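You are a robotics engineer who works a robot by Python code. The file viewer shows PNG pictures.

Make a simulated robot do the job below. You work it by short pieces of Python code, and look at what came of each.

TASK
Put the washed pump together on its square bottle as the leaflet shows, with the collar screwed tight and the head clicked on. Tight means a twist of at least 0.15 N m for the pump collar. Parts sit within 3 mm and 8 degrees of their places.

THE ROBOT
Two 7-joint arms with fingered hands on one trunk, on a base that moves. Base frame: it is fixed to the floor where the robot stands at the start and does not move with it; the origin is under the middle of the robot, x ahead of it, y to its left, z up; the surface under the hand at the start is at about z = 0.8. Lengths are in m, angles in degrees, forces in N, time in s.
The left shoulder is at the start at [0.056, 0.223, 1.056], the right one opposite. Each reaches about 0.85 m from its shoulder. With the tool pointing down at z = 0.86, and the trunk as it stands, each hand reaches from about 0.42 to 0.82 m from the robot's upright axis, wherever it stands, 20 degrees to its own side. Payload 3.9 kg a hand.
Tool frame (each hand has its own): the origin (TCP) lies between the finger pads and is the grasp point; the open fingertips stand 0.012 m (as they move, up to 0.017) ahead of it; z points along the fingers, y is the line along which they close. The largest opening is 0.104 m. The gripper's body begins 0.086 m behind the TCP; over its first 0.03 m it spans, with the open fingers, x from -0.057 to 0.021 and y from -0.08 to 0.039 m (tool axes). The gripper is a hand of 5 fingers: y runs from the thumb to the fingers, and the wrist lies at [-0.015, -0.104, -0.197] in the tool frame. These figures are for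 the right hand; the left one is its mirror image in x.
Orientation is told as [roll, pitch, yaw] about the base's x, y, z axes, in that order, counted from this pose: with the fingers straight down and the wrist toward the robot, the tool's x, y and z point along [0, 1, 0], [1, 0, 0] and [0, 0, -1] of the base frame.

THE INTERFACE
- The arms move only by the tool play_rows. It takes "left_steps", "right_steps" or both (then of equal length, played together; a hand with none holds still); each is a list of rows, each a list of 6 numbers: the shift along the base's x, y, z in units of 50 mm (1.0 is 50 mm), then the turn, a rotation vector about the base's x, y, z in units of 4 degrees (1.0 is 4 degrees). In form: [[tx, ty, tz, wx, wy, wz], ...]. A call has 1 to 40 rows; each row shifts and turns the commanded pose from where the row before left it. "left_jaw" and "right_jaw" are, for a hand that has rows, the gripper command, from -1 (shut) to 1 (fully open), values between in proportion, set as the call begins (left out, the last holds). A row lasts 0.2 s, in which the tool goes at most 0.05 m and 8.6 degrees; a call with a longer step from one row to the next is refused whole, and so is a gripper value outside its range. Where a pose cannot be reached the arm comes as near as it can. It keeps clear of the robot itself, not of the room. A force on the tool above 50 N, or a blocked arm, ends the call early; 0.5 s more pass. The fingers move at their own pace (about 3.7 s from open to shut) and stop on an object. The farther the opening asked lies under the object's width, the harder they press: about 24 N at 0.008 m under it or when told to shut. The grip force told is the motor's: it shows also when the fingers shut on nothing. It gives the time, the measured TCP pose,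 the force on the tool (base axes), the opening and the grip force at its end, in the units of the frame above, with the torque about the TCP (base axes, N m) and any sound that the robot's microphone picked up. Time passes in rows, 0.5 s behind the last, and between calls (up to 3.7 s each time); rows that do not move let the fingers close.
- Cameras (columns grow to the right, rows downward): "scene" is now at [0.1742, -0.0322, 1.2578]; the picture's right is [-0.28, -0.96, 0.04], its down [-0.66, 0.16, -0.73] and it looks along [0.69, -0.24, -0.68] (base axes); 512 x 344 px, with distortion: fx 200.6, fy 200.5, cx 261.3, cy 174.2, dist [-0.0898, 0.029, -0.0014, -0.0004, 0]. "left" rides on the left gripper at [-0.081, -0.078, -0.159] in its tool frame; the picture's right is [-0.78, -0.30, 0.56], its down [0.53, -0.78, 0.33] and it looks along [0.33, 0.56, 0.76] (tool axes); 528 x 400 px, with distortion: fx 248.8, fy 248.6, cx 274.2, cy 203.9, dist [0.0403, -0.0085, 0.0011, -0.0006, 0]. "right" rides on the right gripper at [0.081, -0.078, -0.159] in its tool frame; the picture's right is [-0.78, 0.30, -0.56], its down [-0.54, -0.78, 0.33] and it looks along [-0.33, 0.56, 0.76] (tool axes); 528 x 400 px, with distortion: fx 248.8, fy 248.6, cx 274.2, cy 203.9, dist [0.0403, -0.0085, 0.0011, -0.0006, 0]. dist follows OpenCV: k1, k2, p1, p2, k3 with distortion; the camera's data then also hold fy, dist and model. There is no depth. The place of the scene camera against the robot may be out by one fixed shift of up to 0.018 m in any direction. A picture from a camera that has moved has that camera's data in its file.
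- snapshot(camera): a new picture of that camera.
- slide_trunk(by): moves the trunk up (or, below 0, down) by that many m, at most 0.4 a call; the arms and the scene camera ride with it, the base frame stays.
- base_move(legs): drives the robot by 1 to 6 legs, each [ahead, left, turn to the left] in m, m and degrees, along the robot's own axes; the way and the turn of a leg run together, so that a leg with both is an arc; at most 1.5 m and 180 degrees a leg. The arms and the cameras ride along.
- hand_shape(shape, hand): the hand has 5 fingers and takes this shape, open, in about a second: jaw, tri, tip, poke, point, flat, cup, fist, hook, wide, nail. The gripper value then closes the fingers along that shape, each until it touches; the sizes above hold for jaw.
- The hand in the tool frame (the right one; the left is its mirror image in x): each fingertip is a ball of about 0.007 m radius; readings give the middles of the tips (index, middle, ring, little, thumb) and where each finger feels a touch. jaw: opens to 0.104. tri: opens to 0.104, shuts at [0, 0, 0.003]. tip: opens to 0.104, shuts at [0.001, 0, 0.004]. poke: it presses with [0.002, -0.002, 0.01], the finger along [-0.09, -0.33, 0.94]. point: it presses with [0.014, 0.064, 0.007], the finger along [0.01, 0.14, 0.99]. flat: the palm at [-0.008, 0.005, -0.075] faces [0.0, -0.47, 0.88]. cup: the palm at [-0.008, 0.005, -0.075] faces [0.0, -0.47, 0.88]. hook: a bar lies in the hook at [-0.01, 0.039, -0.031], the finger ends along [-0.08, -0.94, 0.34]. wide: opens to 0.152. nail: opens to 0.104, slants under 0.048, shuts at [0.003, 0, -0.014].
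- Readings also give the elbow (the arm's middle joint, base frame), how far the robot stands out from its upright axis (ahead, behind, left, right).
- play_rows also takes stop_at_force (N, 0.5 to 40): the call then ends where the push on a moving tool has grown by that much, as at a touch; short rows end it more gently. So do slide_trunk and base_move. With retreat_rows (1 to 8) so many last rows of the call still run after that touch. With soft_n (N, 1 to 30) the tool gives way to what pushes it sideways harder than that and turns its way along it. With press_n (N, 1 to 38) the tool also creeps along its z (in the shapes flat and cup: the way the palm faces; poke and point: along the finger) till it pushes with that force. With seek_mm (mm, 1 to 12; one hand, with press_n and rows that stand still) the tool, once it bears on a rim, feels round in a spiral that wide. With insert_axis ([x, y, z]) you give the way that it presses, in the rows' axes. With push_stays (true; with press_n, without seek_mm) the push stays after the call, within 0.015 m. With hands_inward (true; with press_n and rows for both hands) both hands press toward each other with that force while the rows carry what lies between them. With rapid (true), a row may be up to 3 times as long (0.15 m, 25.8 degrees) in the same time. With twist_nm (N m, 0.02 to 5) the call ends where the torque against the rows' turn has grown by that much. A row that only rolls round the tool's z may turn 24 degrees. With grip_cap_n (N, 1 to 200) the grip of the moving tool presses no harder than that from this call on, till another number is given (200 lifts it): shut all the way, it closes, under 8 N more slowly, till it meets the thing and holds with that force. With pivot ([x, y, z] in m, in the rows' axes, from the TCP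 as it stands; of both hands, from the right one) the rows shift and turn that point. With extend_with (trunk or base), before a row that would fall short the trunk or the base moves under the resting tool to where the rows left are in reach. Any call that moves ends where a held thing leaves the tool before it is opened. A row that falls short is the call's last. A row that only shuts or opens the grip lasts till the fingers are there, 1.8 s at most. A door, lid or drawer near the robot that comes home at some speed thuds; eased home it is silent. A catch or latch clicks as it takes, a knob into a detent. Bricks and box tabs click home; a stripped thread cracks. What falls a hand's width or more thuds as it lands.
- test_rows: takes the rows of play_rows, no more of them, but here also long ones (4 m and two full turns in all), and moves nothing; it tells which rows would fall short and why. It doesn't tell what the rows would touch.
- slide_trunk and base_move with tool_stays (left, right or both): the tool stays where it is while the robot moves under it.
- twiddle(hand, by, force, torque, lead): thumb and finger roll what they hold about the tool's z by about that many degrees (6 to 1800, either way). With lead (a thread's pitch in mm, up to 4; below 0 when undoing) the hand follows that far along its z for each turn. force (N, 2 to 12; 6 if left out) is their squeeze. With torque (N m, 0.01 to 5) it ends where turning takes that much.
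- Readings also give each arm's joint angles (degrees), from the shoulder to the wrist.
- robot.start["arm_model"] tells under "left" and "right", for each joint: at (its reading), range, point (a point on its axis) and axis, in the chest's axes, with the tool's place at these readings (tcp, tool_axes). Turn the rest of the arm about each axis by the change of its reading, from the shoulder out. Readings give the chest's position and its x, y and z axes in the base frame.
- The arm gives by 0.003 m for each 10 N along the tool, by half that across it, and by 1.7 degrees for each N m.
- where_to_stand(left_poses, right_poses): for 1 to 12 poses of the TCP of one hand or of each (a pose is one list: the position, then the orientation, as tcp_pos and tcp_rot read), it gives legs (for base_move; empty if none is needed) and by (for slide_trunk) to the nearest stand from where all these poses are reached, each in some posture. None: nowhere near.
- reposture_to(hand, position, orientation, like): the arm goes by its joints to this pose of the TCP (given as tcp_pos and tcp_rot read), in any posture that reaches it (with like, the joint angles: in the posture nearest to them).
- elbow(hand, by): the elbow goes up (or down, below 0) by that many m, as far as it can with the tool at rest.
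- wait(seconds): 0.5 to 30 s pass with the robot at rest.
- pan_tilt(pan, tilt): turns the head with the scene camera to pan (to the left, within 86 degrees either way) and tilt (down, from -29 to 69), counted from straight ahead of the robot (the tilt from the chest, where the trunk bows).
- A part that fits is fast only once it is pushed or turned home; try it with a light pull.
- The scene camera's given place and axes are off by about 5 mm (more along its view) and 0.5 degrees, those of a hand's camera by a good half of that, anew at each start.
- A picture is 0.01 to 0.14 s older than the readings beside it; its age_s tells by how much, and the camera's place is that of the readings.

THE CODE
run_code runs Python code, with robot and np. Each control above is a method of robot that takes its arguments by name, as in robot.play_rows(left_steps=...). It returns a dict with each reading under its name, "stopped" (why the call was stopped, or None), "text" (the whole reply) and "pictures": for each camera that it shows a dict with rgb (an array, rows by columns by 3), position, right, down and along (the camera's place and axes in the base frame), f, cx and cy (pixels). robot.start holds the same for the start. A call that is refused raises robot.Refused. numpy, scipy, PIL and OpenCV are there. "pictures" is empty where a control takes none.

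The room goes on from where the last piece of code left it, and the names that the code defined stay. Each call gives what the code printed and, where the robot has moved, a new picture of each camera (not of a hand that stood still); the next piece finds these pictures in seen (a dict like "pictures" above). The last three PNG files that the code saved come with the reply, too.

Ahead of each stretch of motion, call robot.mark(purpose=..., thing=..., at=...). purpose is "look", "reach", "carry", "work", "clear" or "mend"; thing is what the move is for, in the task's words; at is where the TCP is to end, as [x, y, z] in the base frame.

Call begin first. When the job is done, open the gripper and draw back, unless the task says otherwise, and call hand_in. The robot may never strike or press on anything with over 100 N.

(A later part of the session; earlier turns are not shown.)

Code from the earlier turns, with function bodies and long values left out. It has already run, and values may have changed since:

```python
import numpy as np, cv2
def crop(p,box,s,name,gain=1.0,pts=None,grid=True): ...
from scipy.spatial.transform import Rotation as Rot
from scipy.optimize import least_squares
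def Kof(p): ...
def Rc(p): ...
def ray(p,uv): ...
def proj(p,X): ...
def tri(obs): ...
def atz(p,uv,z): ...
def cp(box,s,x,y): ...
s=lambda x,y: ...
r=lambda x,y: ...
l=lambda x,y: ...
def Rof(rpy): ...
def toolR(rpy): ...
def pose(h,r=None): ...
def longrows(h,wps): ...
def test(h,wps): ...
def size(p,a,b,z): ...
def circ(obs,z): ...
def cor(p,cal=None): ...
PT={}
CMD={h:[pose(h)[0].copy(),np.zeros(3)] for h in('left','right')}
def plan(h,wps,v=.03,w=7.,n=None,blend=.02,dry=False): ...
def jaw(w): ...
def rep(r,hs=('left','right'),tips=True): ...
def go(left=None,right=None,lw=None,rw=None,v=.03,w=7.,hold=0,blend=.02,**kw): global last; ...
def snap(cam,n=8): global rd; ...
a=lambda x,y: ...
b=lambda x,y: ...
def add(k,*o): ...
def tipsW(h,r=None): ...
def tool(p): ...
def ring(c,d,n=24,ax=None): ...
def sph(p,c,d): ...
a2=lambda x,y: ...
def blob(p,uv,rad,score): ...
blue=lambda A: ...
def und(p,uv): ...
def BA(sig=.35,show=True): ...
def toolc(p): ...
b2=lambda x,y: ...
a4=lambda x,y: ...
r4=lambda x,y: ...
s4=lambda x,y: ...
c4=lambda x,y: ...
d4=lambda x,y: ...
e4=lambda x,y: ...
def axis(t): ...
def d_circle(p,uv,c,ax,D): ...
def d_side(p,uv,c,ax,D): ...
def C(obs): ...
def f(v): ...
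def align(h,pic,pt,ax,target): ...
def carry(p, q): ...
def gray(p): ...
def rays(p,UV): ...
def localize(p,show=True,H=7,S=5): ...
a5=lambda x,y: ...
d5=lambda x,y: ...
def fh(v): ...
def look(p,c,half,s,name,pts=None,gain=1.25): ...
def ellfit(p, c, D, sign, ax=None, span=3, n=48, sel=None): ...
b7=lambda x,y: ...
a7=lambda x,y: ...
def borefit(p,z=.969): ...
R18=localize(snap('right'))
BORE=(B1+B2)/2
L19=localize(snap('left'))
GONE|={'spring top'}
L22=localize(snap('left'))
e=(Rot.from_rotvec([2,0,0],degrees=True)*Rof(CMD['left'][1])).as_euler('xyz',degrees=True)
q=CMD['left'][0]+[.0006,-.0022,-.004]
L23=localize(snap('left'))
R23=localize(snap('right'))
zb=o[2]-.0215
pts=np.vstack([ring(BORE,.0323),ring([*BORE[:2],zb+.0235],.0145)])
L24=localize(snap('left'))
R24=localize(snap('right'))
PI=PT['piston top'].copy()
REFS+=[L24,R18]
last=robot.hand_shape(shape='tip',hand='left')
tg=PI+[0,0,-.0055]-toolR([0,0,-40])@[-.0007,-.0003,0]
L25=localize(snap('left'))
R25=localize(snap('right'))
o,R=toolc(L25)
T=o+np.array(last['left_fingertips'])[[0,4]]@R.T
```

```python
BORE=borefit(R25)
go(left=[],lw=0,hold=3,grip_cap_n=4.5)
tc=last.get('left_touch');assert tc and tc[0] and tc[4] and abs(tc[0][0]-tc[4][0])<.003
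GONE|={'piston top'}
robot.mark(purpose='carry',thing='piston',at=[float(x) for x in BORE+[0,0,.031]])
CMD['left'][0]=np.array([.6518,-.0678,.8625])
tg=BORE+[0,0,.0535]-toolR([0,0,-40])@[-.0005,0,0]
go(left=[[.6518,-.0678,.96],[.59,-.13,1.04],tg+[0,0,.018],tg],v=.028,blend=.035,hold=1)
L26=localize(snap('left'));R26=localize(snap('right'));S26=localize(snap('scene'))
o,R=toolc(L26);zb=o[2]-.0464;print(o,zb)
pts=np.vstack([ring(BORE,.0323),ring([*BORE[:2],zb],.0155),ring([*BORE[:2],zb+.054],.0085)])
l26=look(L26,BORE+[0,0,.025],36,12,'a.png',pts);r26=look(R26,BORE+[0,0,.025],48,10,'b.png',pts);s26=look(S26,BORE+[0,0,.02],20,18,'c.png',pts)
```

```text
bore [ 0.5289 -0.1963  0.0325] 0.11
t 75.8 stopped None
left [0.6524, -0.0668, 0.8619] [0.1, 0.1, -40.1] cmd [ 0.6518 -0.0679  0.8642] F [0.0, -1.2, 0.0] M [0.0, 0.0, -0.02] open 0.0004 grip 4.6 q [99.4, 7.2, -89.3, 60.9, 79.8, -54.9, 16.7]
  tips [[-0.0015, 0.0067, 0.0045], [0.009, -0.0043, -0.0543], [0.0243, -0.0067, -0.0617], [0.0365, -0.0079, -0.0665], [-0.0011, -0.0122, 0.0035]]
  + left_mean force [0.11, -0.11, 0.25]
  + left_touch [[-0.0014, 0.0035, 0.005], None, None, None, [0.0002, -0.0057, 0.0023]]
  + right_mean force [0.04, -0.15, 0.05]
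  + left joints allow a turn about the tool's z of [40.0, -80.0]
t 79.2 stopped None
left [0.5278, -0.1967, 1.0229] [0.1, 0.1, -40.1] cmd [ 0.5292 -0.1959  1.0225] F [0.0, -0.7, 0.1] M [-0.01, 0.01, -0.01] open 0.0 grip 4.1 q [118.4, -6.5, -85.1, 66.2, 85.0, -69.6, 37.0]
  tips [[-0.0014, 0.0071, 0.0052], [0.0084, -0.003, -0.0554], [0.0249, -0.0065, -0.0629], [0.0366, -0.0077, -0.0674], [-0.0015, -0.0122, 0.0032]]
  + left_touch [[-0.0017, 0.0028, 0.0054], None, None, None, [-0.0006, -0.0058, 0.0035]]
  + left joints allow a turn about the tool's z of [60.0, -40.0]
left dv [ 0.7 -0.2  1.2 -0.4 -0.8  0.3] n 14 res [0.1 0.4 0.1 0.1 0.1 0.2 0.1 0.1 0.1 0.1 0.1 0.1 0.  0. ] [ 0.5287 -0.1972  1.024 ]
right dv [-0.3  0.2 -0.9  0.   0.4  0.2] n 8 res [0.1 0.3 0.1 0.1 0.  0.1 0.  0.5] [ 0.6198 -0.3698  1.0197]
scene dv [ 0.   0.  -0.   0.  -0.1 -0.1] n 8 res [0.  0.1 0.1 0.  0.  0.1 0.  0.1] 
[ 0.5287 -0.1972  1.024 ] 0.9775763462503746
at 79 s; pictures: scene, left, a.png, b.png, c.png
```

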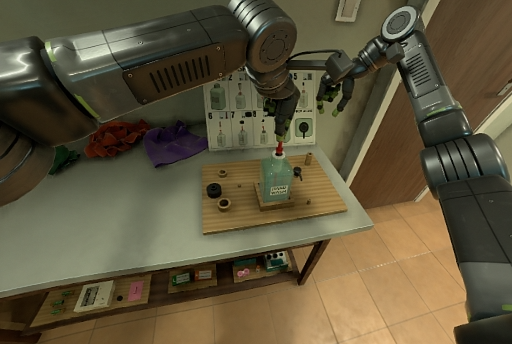

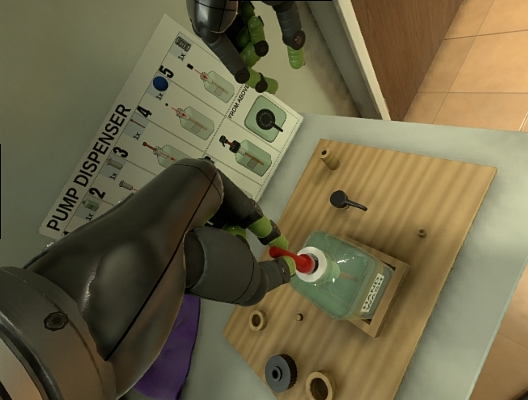

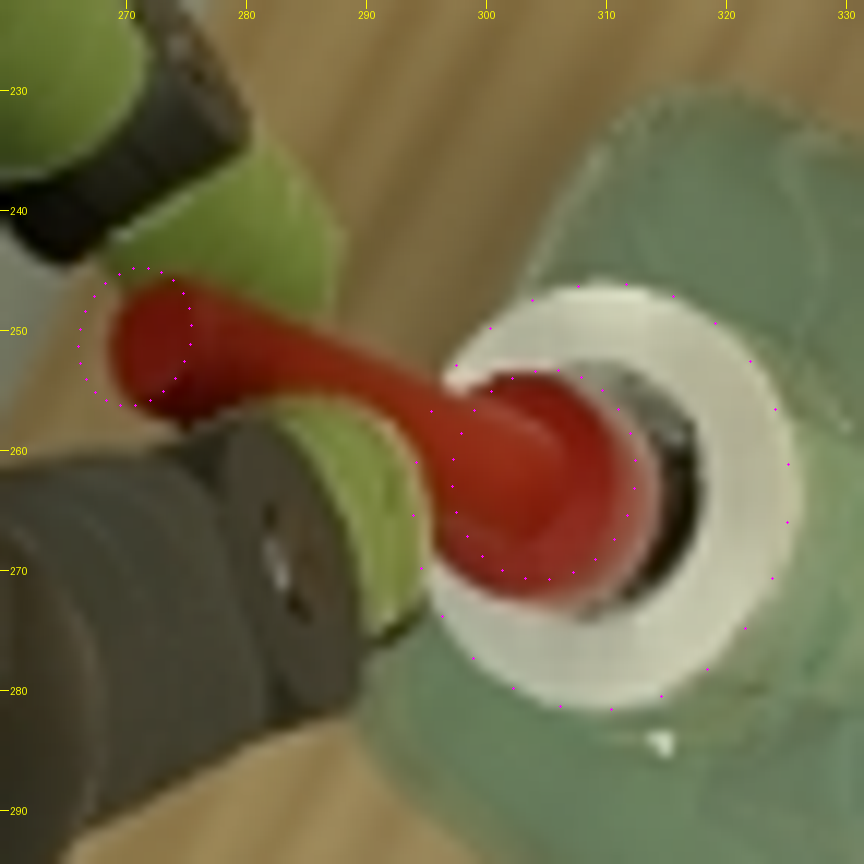

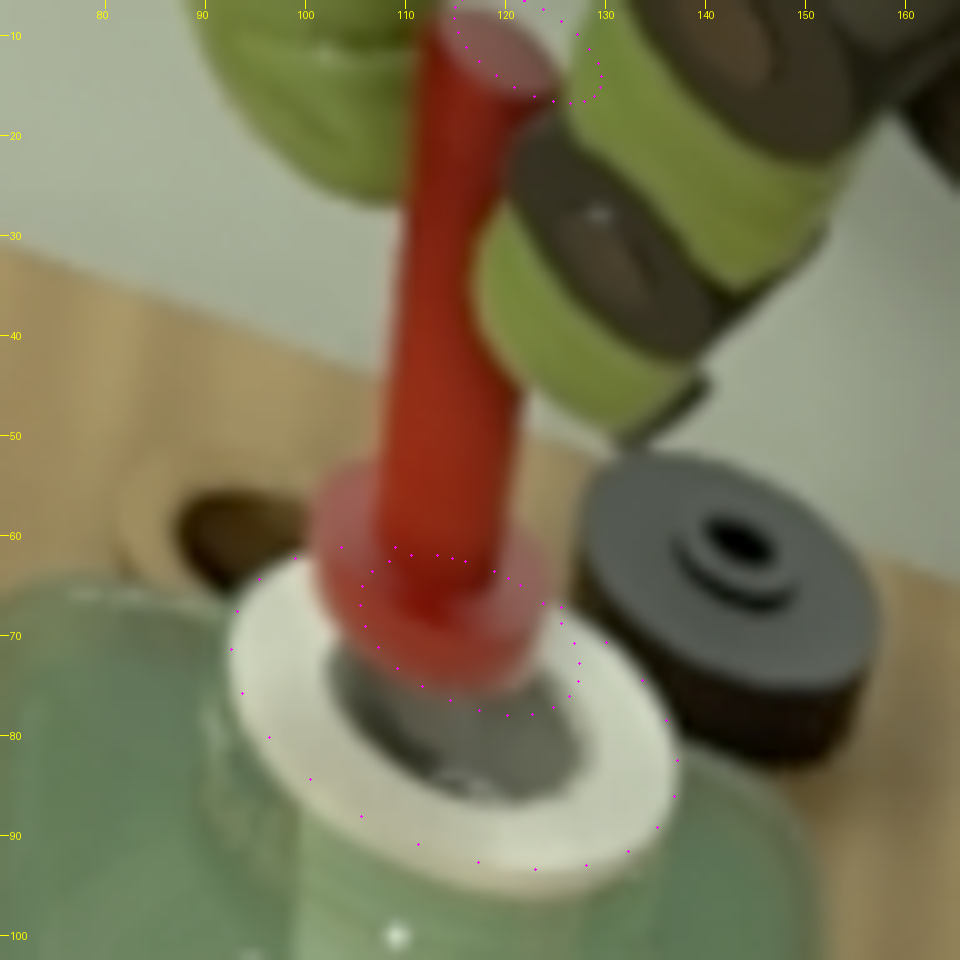

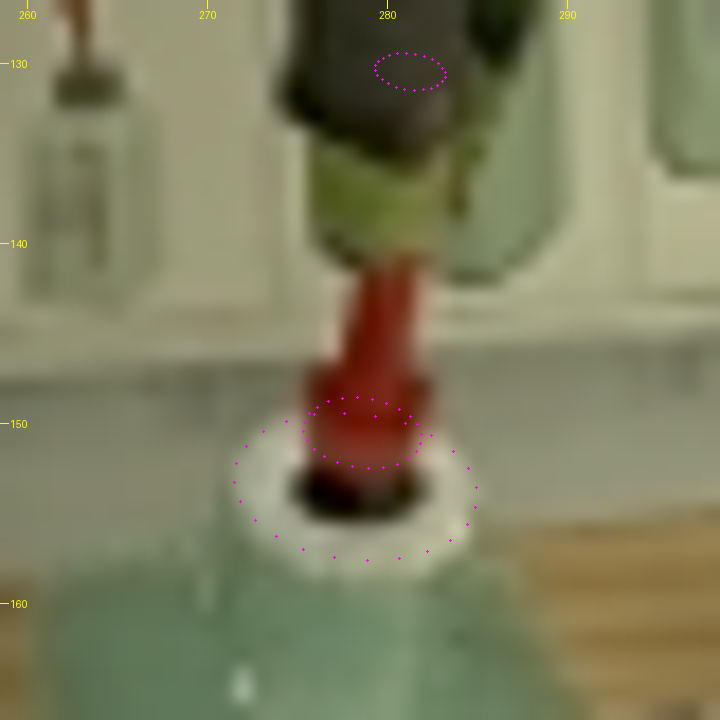

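```python
tp=C([l26(108,350),l26(130,293),l26(165,275),l26(130,400),r26(432,22),r26(465,10),r26(530,38),r26(563,82),r26(525,98),r26(465,68)])
sd=C([l26(260,302),l26(340,338),l26(410,372),r26(414,130),r26(398,280),r26(384,410),r26(527,410),r26(518,480)])
dt=C([l26(480,380),l26(520,371),l26(450,570),l26(490,595),r26(310,510),r26(335,468),r26(365,457),r26(545,545)])
db=C([l26(661,490),l26(645,555),l26(600,603),l26(635,425),r26(345,635),r26(400,680),r26(470,702),r26(520,685)])
def fp(v):
    c,ax=v[:3],axis(v[3:5]);Lp,Ds,Dd,Hd=v[5:]
    return [d_circle(p,u,c+ax*Lp,ax,Ds) for p,u in tp]+[d_side(p,u,c,ax,Ds) for p,u in sd]+[d_circle(p,u,c+ax*Hd,ax,Dd) for p,u in dt]+[d_circle(p,u,c,ax,Dd) for p,u in db]+[(Lp-.054)/.001]
so=least_squares(fp,[.5265,-.1957,.9776,0.01,0.01,.054,.0085,.016,.007],x_scale=.001,diff_step=1e-4);print(so.x,so.fun.round(1));PB=so.x[:3];PA=axis(so.x[3:5])
fl=C([l26(610,283),l26(700,312),l26(500,315),l26(600,710),l26(500,682),l26(450,625),r26(229,660),r26(260,580),r26(620,645),r26(675,740),r26(570,603)])
so=least_squares(lambda v:[d_circle(p,u,v,None,.0324) for p,u in fl],BORE,x_scale=.001,diff_step=1e-4);print(so.x,so.fun.round(1),BORE)
```

```text
[ 0.5261 -0.1952  0.9778  0.0204 -0.0362  0.0534  0.0078  0.0161  0.0077] [ 0.4  0.2 -0.1  0.8 -0.1 -1.1 -0.9 -0.4 -0.6 -0.5  0.4  0.4  0.2  0.3  0.4  0.5  0.4  0.5  0.2 -0.   0.   0.2  0.8  0.1 -0.1  0.  -0.3 -0.4 -0.1 -0.3 -0.4
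  0.1  0.3 -0.4 -0.6]
[ 0.5289 -0.1963  0.9695] [-0.2 -0.1  0.1  0.1  0.  -0.4  0.4 -0.4  0.3 -0.1  0.4] [ 0.5289 -0.1963  0.969 ]
at 79 s; pictures: none, as the robot has not moved
```

```python
q,e=align('left',L26,PB,PA,BORE+[0,0,.003]);print(q,e)
go(left=[(q,e),(q-[0,0,.0175],e)],v=.003,w=1.5,blend=.001,stop_at_force=2,hold=2)
L27=localize(snap('left'));R27=localize(snap('right'))
o,R=toolc(L27);zb=o[2]-.0462;print(o,zb)
pts=np.vstack([ring(BORE,.0323),ring([*BORE[:2],zb+.0535],.008)])
look(L27,BORE+[0,0,.015],36,10,'a.png',pts);look(R27,BORE+[0,0,.015],42,9,'b.png',pts);
```

```text
[ 0.5311 -0.1953  1.0168] [ -0.8379  -2.2305 -39.9837]
t 81.7 stopped None
left [0.5307, -0.1955, 0.9992] [-0.7, -1.9, -40.2] cmd [ 0.5311 -0.1953  0.9993] F [-0.9, 0.2, -0.3] M [0.0, 0.05, -0.03] open 0.0001 grip 4.0 q [115.8, -4.1, -86.4, 71.4, 81.2, -66.0, 40.7]
  tips [[-0.0014, 0.0071, 0.0052], [0.0084, -0.003, -0.0554], [0.0249, -0.0065, -0.0629], [0.0366, -0.0077, -0.0674], [-0.0001, -0.0117, 0.0031]]
  + left_mean force [0.24, 0.14, -0.41]
  + left_touch [[-0.0014, 0.003, 0.0047], None, None, None, [0.0002, -0.0063, 0.0027]]
  + right_mean force [-0.15, -0.2, 0.0]
  + left joints allow a turn about the tool's z of [70.0, -50.0]
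left dv [ 1.4 -0.8  0.  -0.7 -0.4 -1.5] n 15 res [0.3 0.1 0.1 0.2 0.4 0.  0.4 0.1 0.1 0.3 0.1 0.1 0.1 0.1 0. ] [ 0.5304 -0.1952  0.9998]
right dv [-0.4 -0.1 -0.6  0.4  0.2 -0.2] n 8 res [0.4 0.1 0.5 0.2 0.2 0.2 0.1 0.5] [ 0.6197 -0.3701  1.0198]
[ 0.5304 -0.1952  0.9998] 0.9536400464183519
at 82 s; pictures: scene, left, a.png, b.png
```

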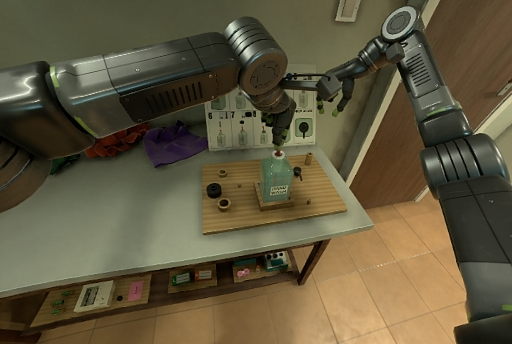

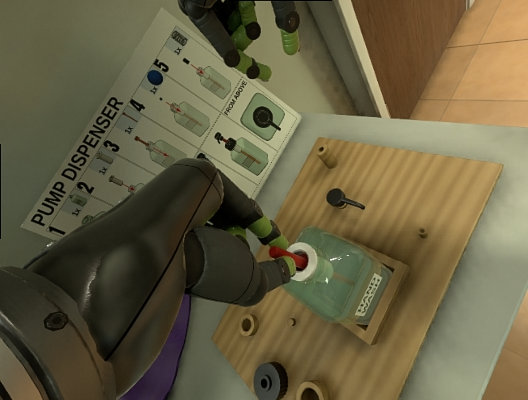

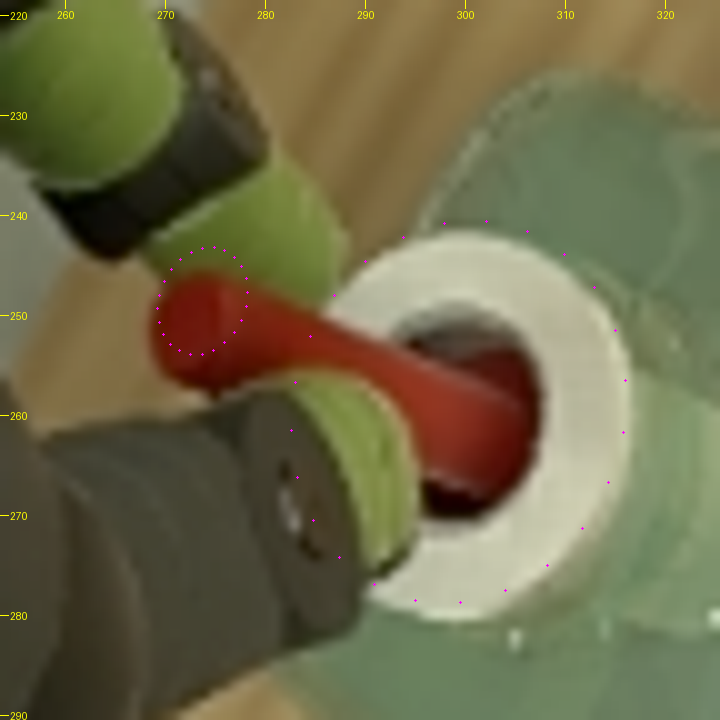

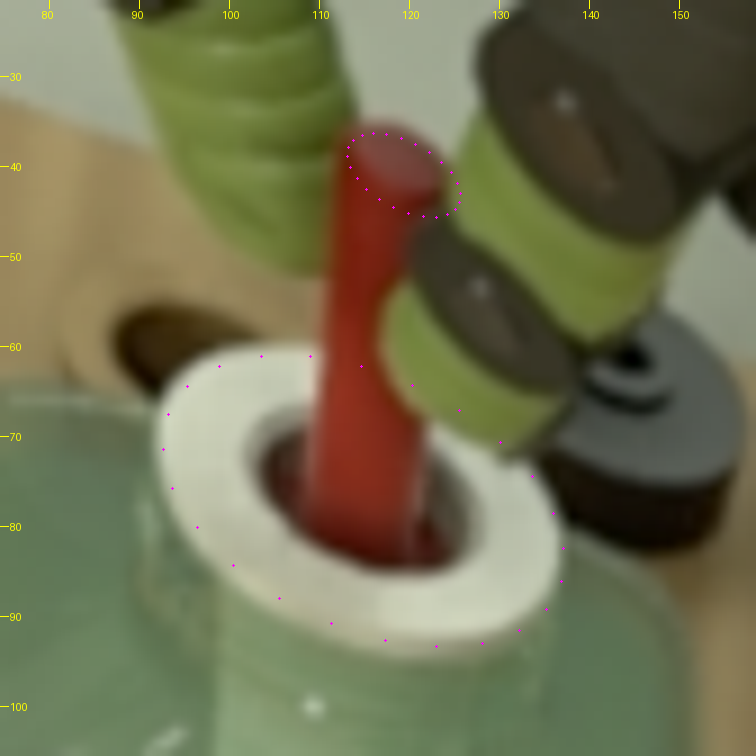

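```python
robot.mark(purpose='clear',thing='piston',at=[.531,-.195,1.035])
go(left=[],lw=.024,hold=3)
CO=PT['collar top'].copy()
robot.mark(purpose='reach',thing='pump collar',at=[.58,-.0345,.834])
CMD['left'][0]=np.array([.5305,-.1953,.9996])
go(left=[([.5305,-.1953,1.042],[0,0,-40]),([.578,-.05,1.0],[0,0,-28])],blend=.018)
last=robot.hand_shape(shape='tri',hand='left')
go(left=[([*CO[:2],.92],[0,0,-25]),([*CO[:2],.8345],[0,0,-25])],lw=.056,v=.02,hold=1)
L28=localize(snap('left'));R28=localize(snap('right'));S28=localize(snap('scene'))
o,R=toolc(L28);print('collar in tool',R.T@(CO-o));T=o+np.array(last['left_fingertips'])[[0,1,4]]@R.T
l28=look(L28,CO-[0,0,.008],50,9,'a.png',np.vstack([sph(L28,t,.014) for t in T]+[ring(CO,.010),ring(CO-[0,0,.004],.041),ring([*CO[:2],.816],.041)]),gain=1.6)
pts=np.vstack([ring(BORE,.0323),ring([*BORE[:2],1.007],.008)])
r28=look(R28,BORE+[0,0,.015],42,10,'b.png',pts);s28=look(S28,BORE+[0,0,.015],16,22,'c.png',pts)
```

```text
t 83.7 stopped None
left [0.5307, -0.1955, 0.9993] [-0.8, -1.9, -40.1] cmd [ 0.5311 -0.1953  0.9993] F [0.7, 0.2, 0.5] M [0.0, 0.0, -0.05] open 0.0248 grip 0.1 q [115.8, -4.1, -86.4, 71.3, 81.2, -66.0, 40.7]
  tips [[0.0002, 0.02, 0.0044], [0.007, -0.0045, -0.0469], [0.0255, -0.0066, -0.0562], [0.0365, -0.0068, -0.0634], [-0.0005, -0.0198, 0.0024]]
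  + left_mean force [0.01, 0.02, 0.17]
  + right_mean force [0.04, 0.21, -0.06]
  + left joints allow a turn about the tool's z of [70.0, -50.0]
t 86.0 stopped None
left [0.5782, -0.0476, 1.0] [0.0, -0.1, -28.0] cmd [ 0.578 -0.05   1.   ] F [-0.7, 0.6, -1.2] M [0.01, -0.01, -0.01] open 0.0246 grip 0.1 q [116.4, 14.8, -88.9, 82.2, 81.0, -69.5, 43.6]
  tips [[0.0002, 0.02, 0.0044], [0.007, -0.0045, -0.0469], [0.0258, -0.0071, -0.0548], [0.0358, -0.0085, -0.0617], [-0.0005, -0.0198, 0.0024]]
  + left joints allow a turn about the tool's z of [90.0, -90.0]
t 89.7 stopped None
left [0.5818, -0.0347, 0.8348] [0.1, 0.3, -25.3] cmd [ 0.5798 -0.0345  0.8345] F [-0.9, 0.0, 0.1] M [0.0, 0.0, -0.01] open 0.055 grip 0.1 q [103.1, 17.2, -99.5, 88.7, 63.6, -58.2, 56.6]
  tips [[-0.0077, 0.0348, 0.0038], [0.0089, 0.034, 0.0039], [0.0258, -0.0071, -0.0548], [0.036, -0.0099, -0.0627], [-0.0001, -0.0365, 0.0026]]
  + left joints allow a turn about the tool's z of [100.0, -110.0]
left dv [ 0.5 -0.9  0.5 -0.3 -0.3 -0.1] n 2 res [2.2 0.1] [ 0.5812 -0.0351  0.8344]
right dv [-0.4 -0.1 -0.6  0.5  0.3  0.3] n 9 res [0.7 0.4 0.1 0.5 0.2 0.1 0.2 0.1 0.5] [ 0.6197 -0.3702  1.0199]
scene dv [ 0.2  0.  -0.1 -0.1  0.2 -0.1] n 8 res [0.  1.1 0.1 0.1 0.  0.  0.  0.1] 
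collar in tool [-0.     -0.0016 -0.0074]
at 90 s; pictures: scene, left, a.png, b.png, c.png
```

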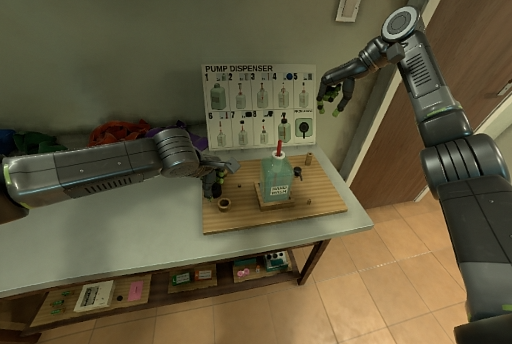

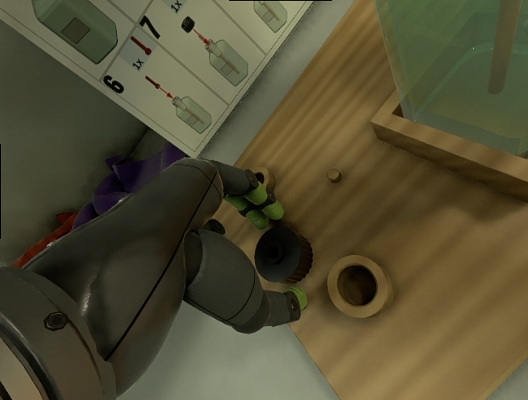

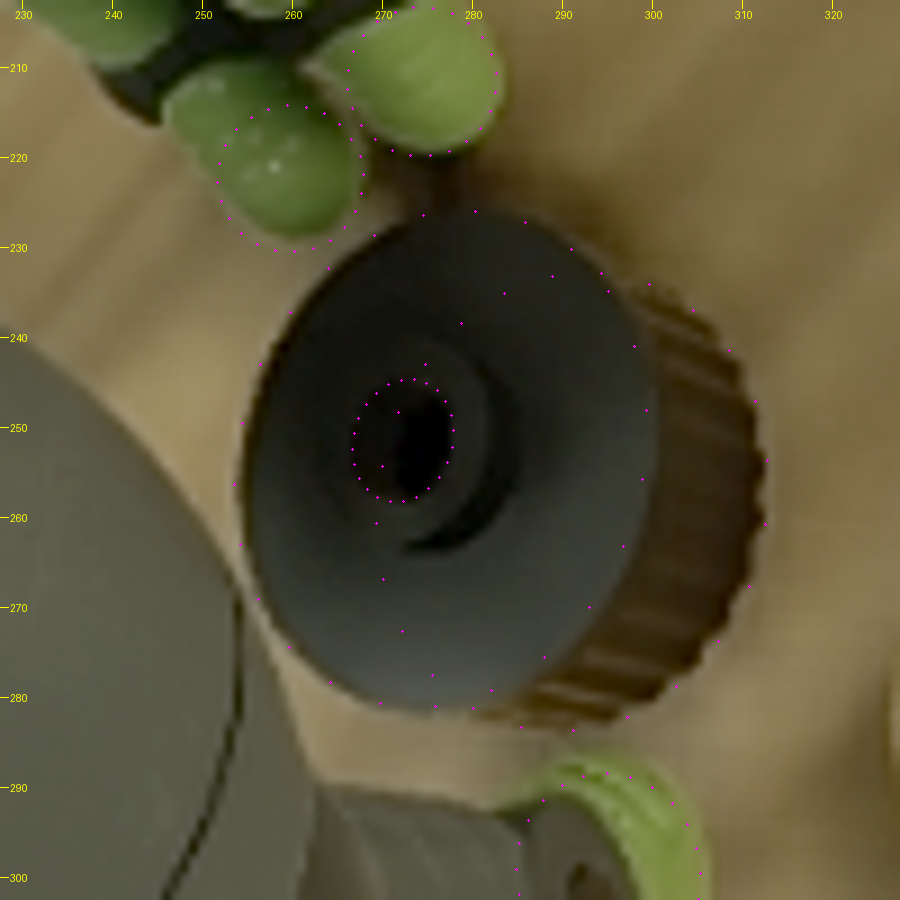

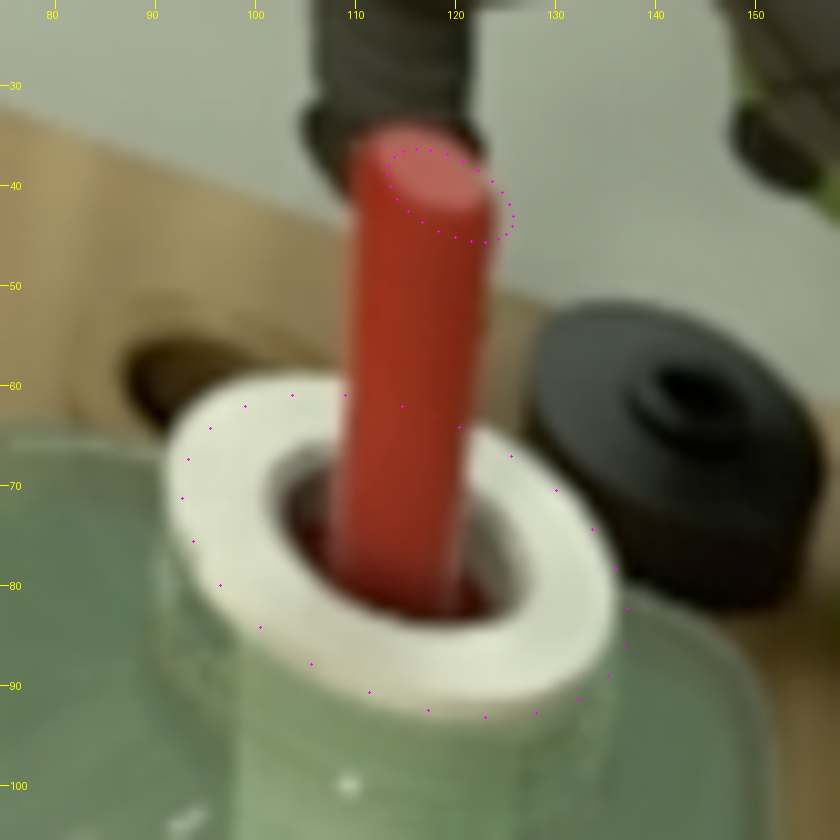

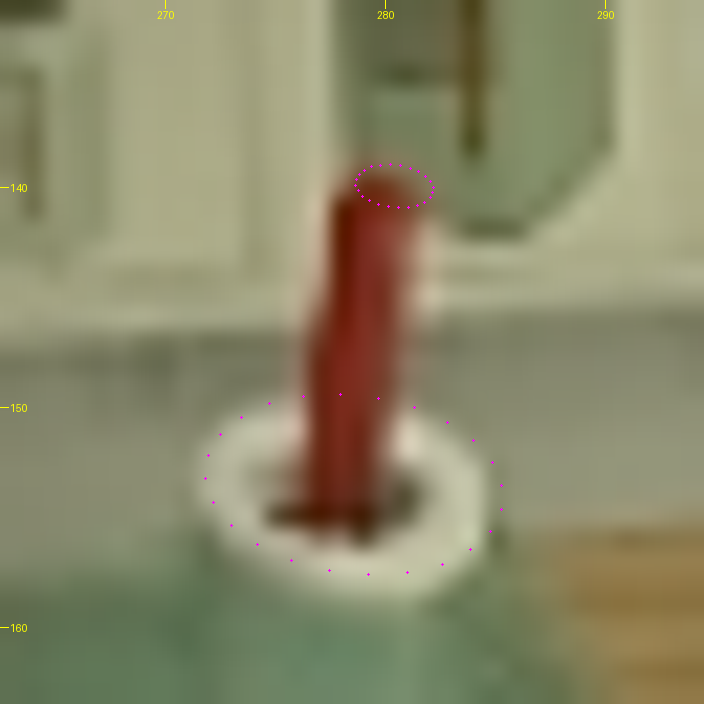

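```python
BORE=borefit(R28)
ST,_e=tri(C([r28(430,167),s28(375,195)]));print(ST,_e)
go(left=[],lw=0,hold=3,grip_cap_n=8)
tc=last.get('left_touch');assert tc and tc[0] and tc[1] and tc[4]
GONE|={'collar top'}
robot.mark(purpose='carry',thing='pump collar',at=[.528,-.195,.978])
CMD['left'][0]=np.array([.5813,-.035,.8345])
tg=np.r_[ST[:2],1.031]-toolR([0,0,-12])@[0,-.001,0]
go(left=[([.5813,-.035,.96],[0,0,-25]),([.555,-.115,1.048],[0,0,-18]),(tg+[0,0,.016],[0,0,-12]),(tg,[0,0,-12])],v=.028,blend=.035,hold=1)
L29=localize(snap('left'));R29=localize(snap('right'));S29=localize(snap('scene'))
o,R=toolc(L29);zb=o[2]-.0186;print(o,zb)
def colpts(c,zb): return np.vstack([ring([*c[:2],zb],.041),ring([*c[:2],zb+.022],.041),ring([*c[:2],zb+.026],.01)])
pts=np.vstack([ring(BORE,.0323),colpts(ST,zb)])
l29=look(L29,BORE+[0,0,.04],45,10,'a.png',pts,1.7);r29=look(R29,BORE+[0,0,.032],52,9,'b.png',pts,1.7);s29=look(S29,BORE+[0,0,.03],22,18,'c.png',pts,1.7)
```

```text
bore [ 0.5279 -0.1947  0.0325] 0.23
[ 0.5278 -0.1939  1.0069] [[0.1, -0.1], [0.0, 0.0]]
t 91.7 stopped None
left [0.5819, -0.0345, 0.8348] [0.1, 0.3, -25.3] cmd [ 0.5798 -0.0345  0.8345] F [0.3, 0.6, 0.6] M [-0.01, 0.01, 0.01] open 0.0346 grip 8.2 q [103.1, 17.2, -99.5, 88.7, 63.6, -58.2, 56.6]
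  tips [[-0.0085, 0.0237, 0.0036], [0.0078, 0.0248, 0.004], [0.0249, -0.0066, -0.063], [0.0367, -0.0069, -0.0679], [-0.0005, -0.0261, 0.003]]
  + left_mean force [0.1, 0.18, -0.23]
  + left_touch [[-0.007, 0.0202, 0.0042], [0.0081, 0.0197, 0.0034], None, None, [0.0015, -0.0196, 0.0035]]
  + right_mean force [0.04, -0.19, 0.06]
  + left joints allow a turn about the tool's z of [100.0, -110.0]
t 95.2 stopped None
left [0.5282, -0.194, 1.0321] [0.4, 0.1, -11.9] cmd [ 0.5288 -0.1941  1.031 ] F [0.5, -0.2, 0.3] M [0.03, 0.01, 0.02] open 0.0347 grip 8.1 q [124.3, -12.4, -90.0, 63.3, 80.7, -80.3, 66.1]
  tips [[-0.0085, 0.0237, 0.0036], [0.0078, 0.0248, 0.004], [0.0252, -0.0048, -0.0646], [0.037, -0.0049, -0.0714], [-0.0005, -0.0261, 0.003]]
  + left_touch [[-0.0074, 0.0201, 0.0036], [0.0082, 0.0199, 0.0039], None, None, [0.0017, -0.0209, 0.0032]]
  + left joints allow a turn about the tool's z of [90.0, -10.0]
left dv [-1.  -0.3  0.4 -0.6  0.3  0.5] n 5 res [0.3 0.3 0.3 0.2 0.1] [ 0.5284 -0.194   1.0315]
right dv [ 0.3  0.3 -0.7  0.2 -0.2  1.1] n 7 res [0.2 0.2 0.4 0.1 0.2 0.2 0.2] [ 0.62   -0.3703  1.0199]
scene dv [-0.   0.  -0.   0.1 -0.2 -0.3] n 8 res [0.  0.2 0.1 0.1 0.1 0.1 0.  0.1] 
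[ 0.5284 -0.194   1.0315] 1.0128711316519918
at 95 s; pictures: scene, left, a.png, b.png, c.png
```

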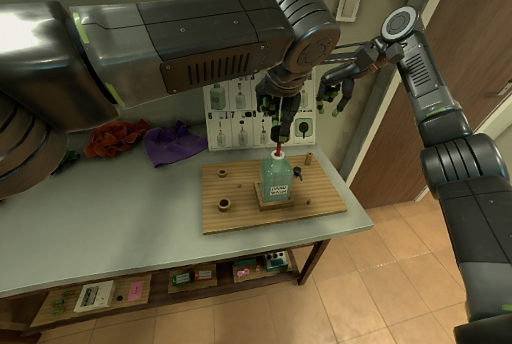

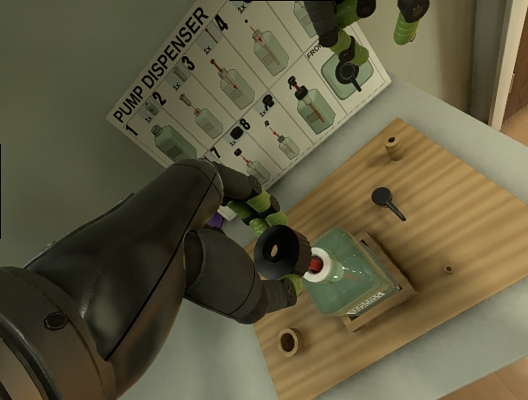

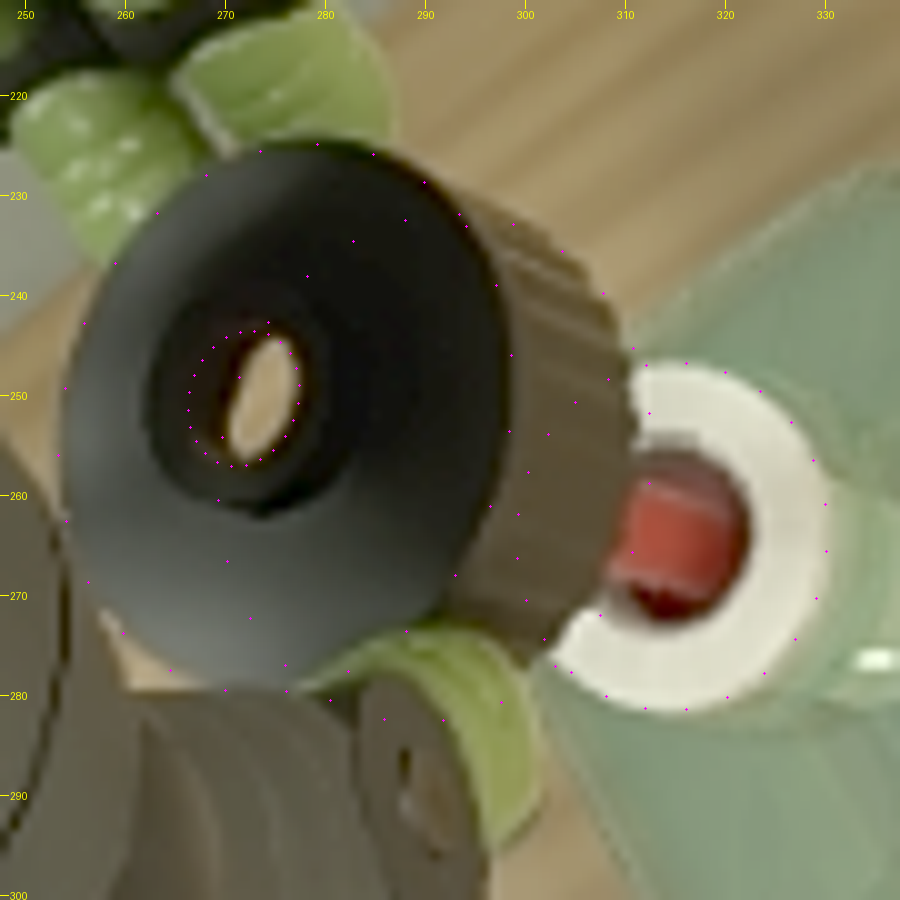

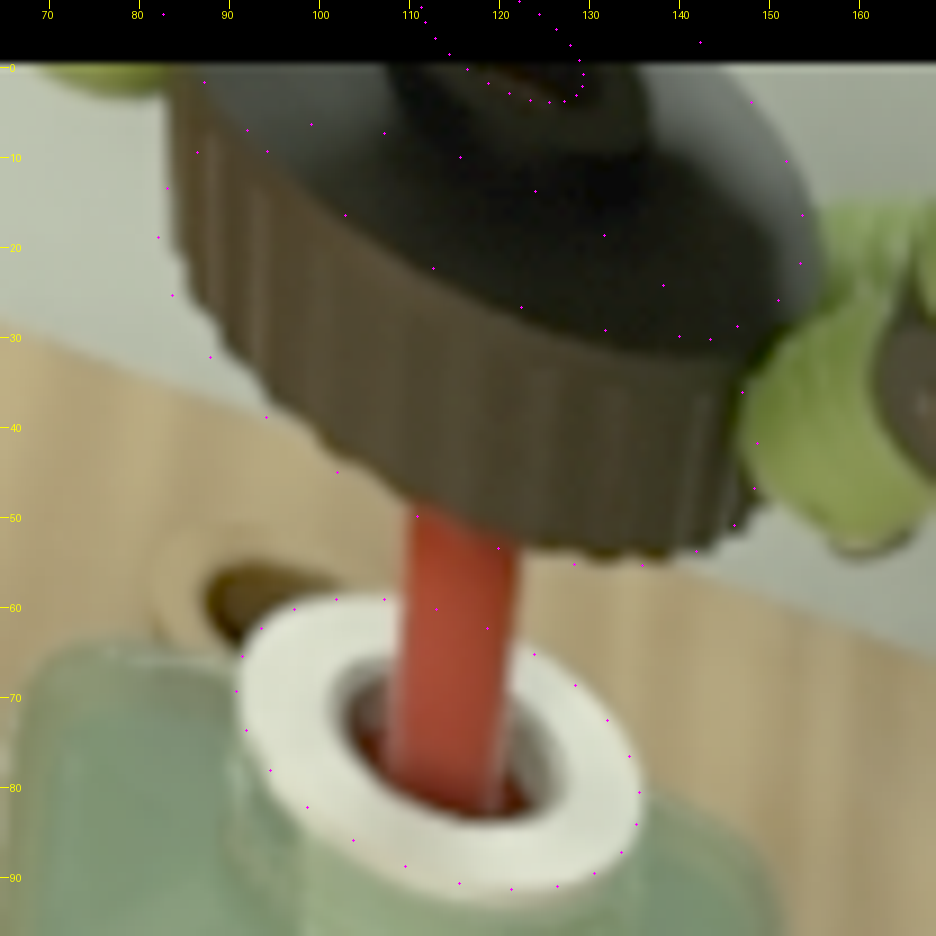

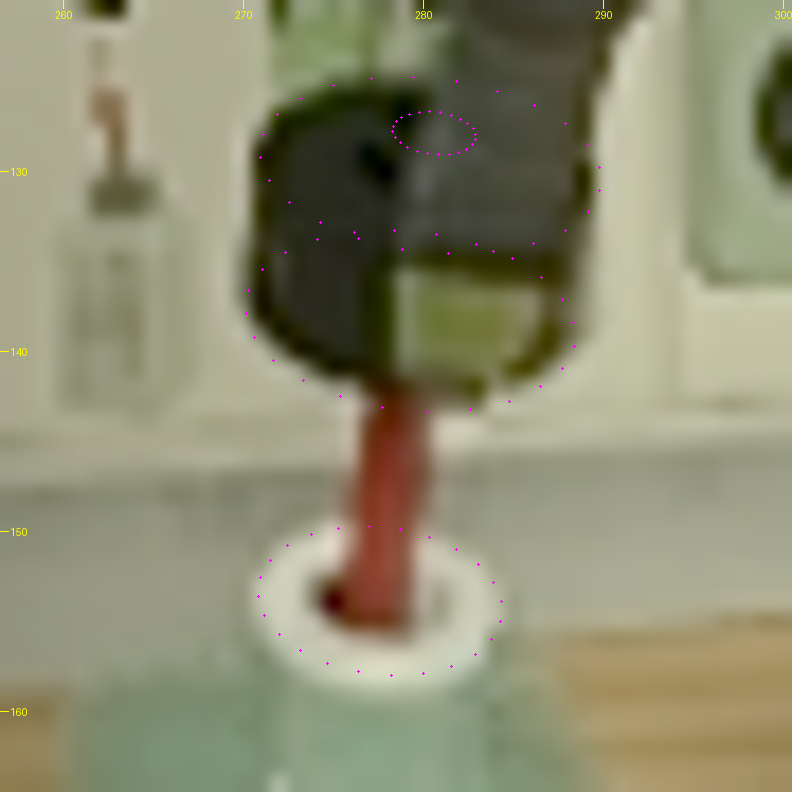

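```python
p0=CMD['left'][0]+[-.0005,0,0]
go(left=[p0-[0,0,.01],p0-[0,0,.038]],v=.005,blend=.003,stop_at_force=2.5,hold=2)
L30=localize(snap('left'));R30=localize(snap('right'));S30=localize(snap('scene'))
o,R=toolc(L30);zb=o[2]-.0186;print(o,zb)
NK=np.array([.528,-.1957,.9668])
pts=np.vstack([colpts(NK,zb)])
l30=look(L30,BORE+[0,0,.015],45,9,'a.png',pts,1.7);r30=look(R30,BORE+[0,0,.015],52,8,'b.png',pts,1.7)
```

```text
t 97.7 stopped None
left [0.5272, -0.1939, 0.9929] [0.4, 0.1, -11.9] cmd [ 0.5283 -0.1941  0.993 ] F [0.9, 0.2, -0.3] M [0.03, -0.03, 0.01] open 0.0346 grip 8.1 q [120.8, -11.4, -92.1, 67.9, 77.4, -78.4, 70.2]
  tips [[-0.0088, 0.0241, 0.0049], [0.0085, 0.0246, 0.0041], [0.0244, -0.003, -0.0645], [0.037, -0.0049, -0.0714], [-0.001, -0.0261, 0.003]]
  + left_mean force [-0.03, -0.26, -0.8]
  + left_touch [[-0.0077, 0.0189, 0.0034], [0.0082, 0.0192, 0.0039], None, None, [-0.0004, -0.0214, 0.0033]]
  + right_mean force [0.05, -0.1, 0.41]
  + left joints allow a turn about the tool's z of [90.0, -20.0]
left dv [-0.1 -1.9 -0.2 -0.6  0.8 -1.2] n 9 res [0.  0.5 0.2 0.2 0.2 0.2 0.1 0.2 0.3] [ 0.5268 -0.1935  0.9929]
right dv [ 0.3  0.4 -0.9  0.5 -0.3  0.8] n 7 res [0.1 0.3 0.4 0.1 0.3 0.1 0.3] [ 0.6199 -0.3702  1.0201]
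scene dv [-0.   0.  -0.   0.1 -0.3 -0.3] n 9 res [0.  0.  0.3 0.1 0.1 0.1 0.1 0.  0.1] 
[ 0.5268 -0.1935  0.9929] 0.9742576923640087
at 98 s; pictures: scene, left, a.png, b.png
```

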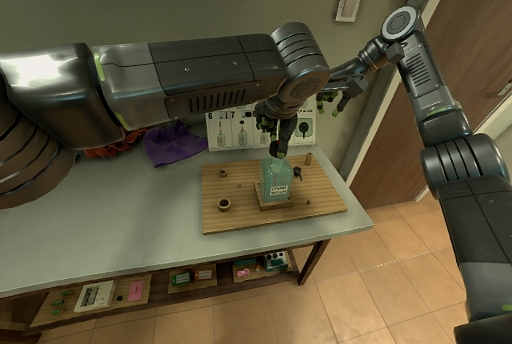

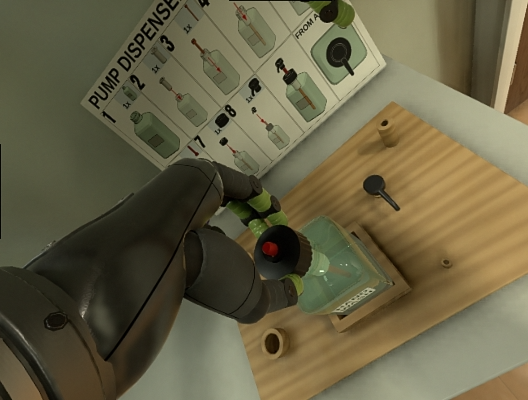

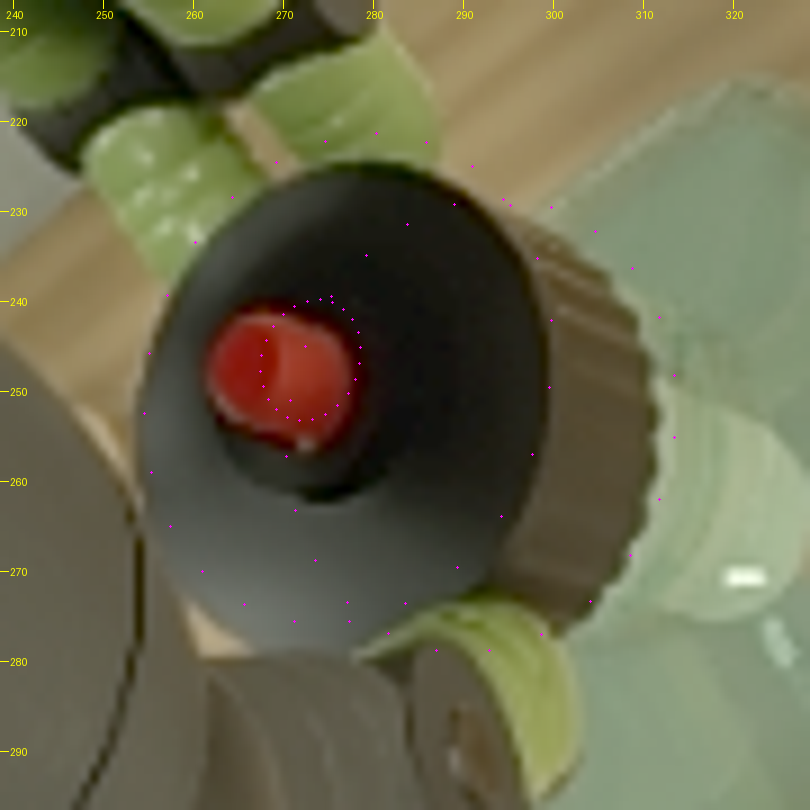

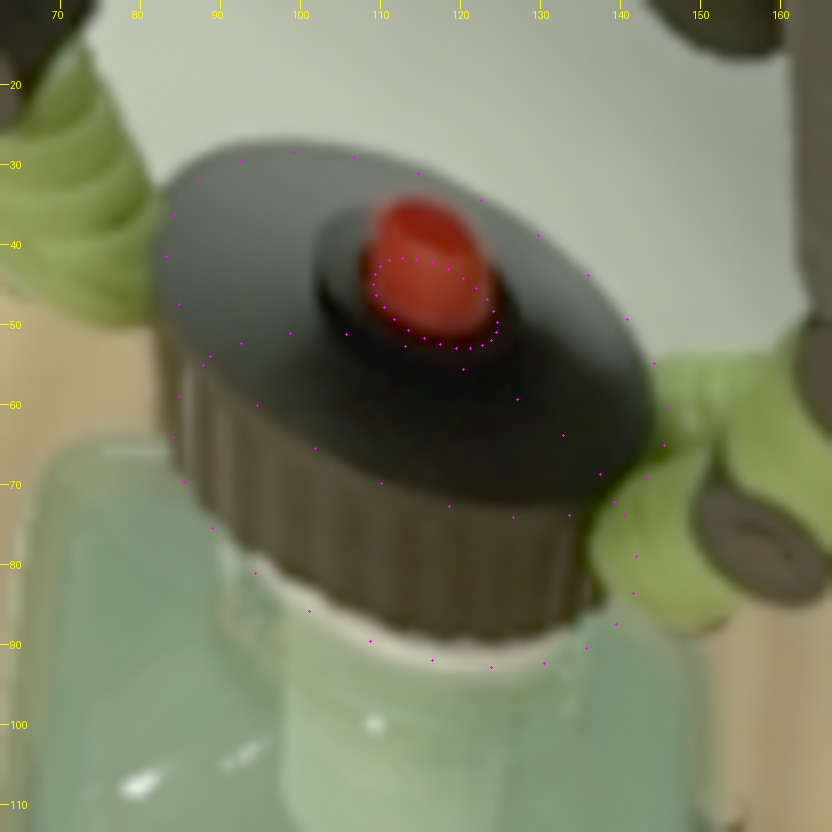

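```python
NK=np.array([.5282,-.1956,.9668])
p0=CMD['left'][0]+[.001,-.0021,-.003]
go(left=[p0,p0-[0,0,.02]],v=.002,blend=.001,stop_at_force=2.5,hold=2)
L31=localize(snap('left'));R31=localize(snap('right'));S31=localize(snap('scene'))
o,R=toolc(L31);zb=o[2]-.0186;print(o,zb)
pts=np.vstack([colpts(NK,zb)])
l31=look(L31,BORE+[0,0,.01],45,9,'a.png',pts,1.7);r31=look(R31,BORE+[0,0,.01],52,8,'b.png',pts,1.7);s31=look(S31,BORE+[0,0,.01],20,16,'c.png',pts,1.7)
```

```text
t 100.5 stopped stopped in row 12 (left hand): the force on the tool changed by as much as was asked; the commanded pose now lies on the row's line, as far along as the tool got
left [0.5288, -0.1946, 0.9761] [0.3, 0.1, -11.9] cmd [ 0.5288 -0.1946  0.9761] F [-1.0, 0.1, 1.9] M [0.01, 0.02, 0.0] open 0.0345 grip 7.7 q [119.2, -11.7, -92.9, 68.1, 76.0, -77.5, 71.0]
  tips [[-0.0088, 0.0241, 0.0049], [0.0085, 0.0246, 0.0041], [0.0244, -0.003, -0.0645], [0.037, -0.0049, -0.0714], [-0.0001, -0.026, 0.0029]]
  + left_touch [[-0.0082, 0.0188, 0.0039], [0.0079, 0.0184, 0.004], None, None, [-0.0004, -0.0215, 0.0025]]
  + left joints allow a turn about the tool's z of [100.0, -20.0]
  + stopped in row 12 (left hand) the force on the tool changed by as much as was asked; the commanded pose now lies on the row's line, as far along as the tool got
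left dv [-0.5  0.4 -0.4  0.1  0.6 -0.5] n 8 res [0.5 0.4 0.5 0.2 0.1 0.1 0.1 0.5] [ 0.5284 -0.1955  0.978 ]
right dv [ 0.3  0.3 -0.7  0.3 -0.3  1.2] n 7 res [0.2 0.6 0.4 0.1 0.3 0.2 0.3] [ 0.6199 -0.3703  1.02  ]
scene dv [ 0.1 -0.  -0.2 -0.1 -0.2 -0.4] n 9 res [0.  0.3 0.2 0.1 0.1 0.1 0.1 0.  0.1] 
[ 0.5284 -0.1955  0.978 ] 0.9593523344819945
at 101 s; pictures: scene, left, a.png, b.png, c.png
```

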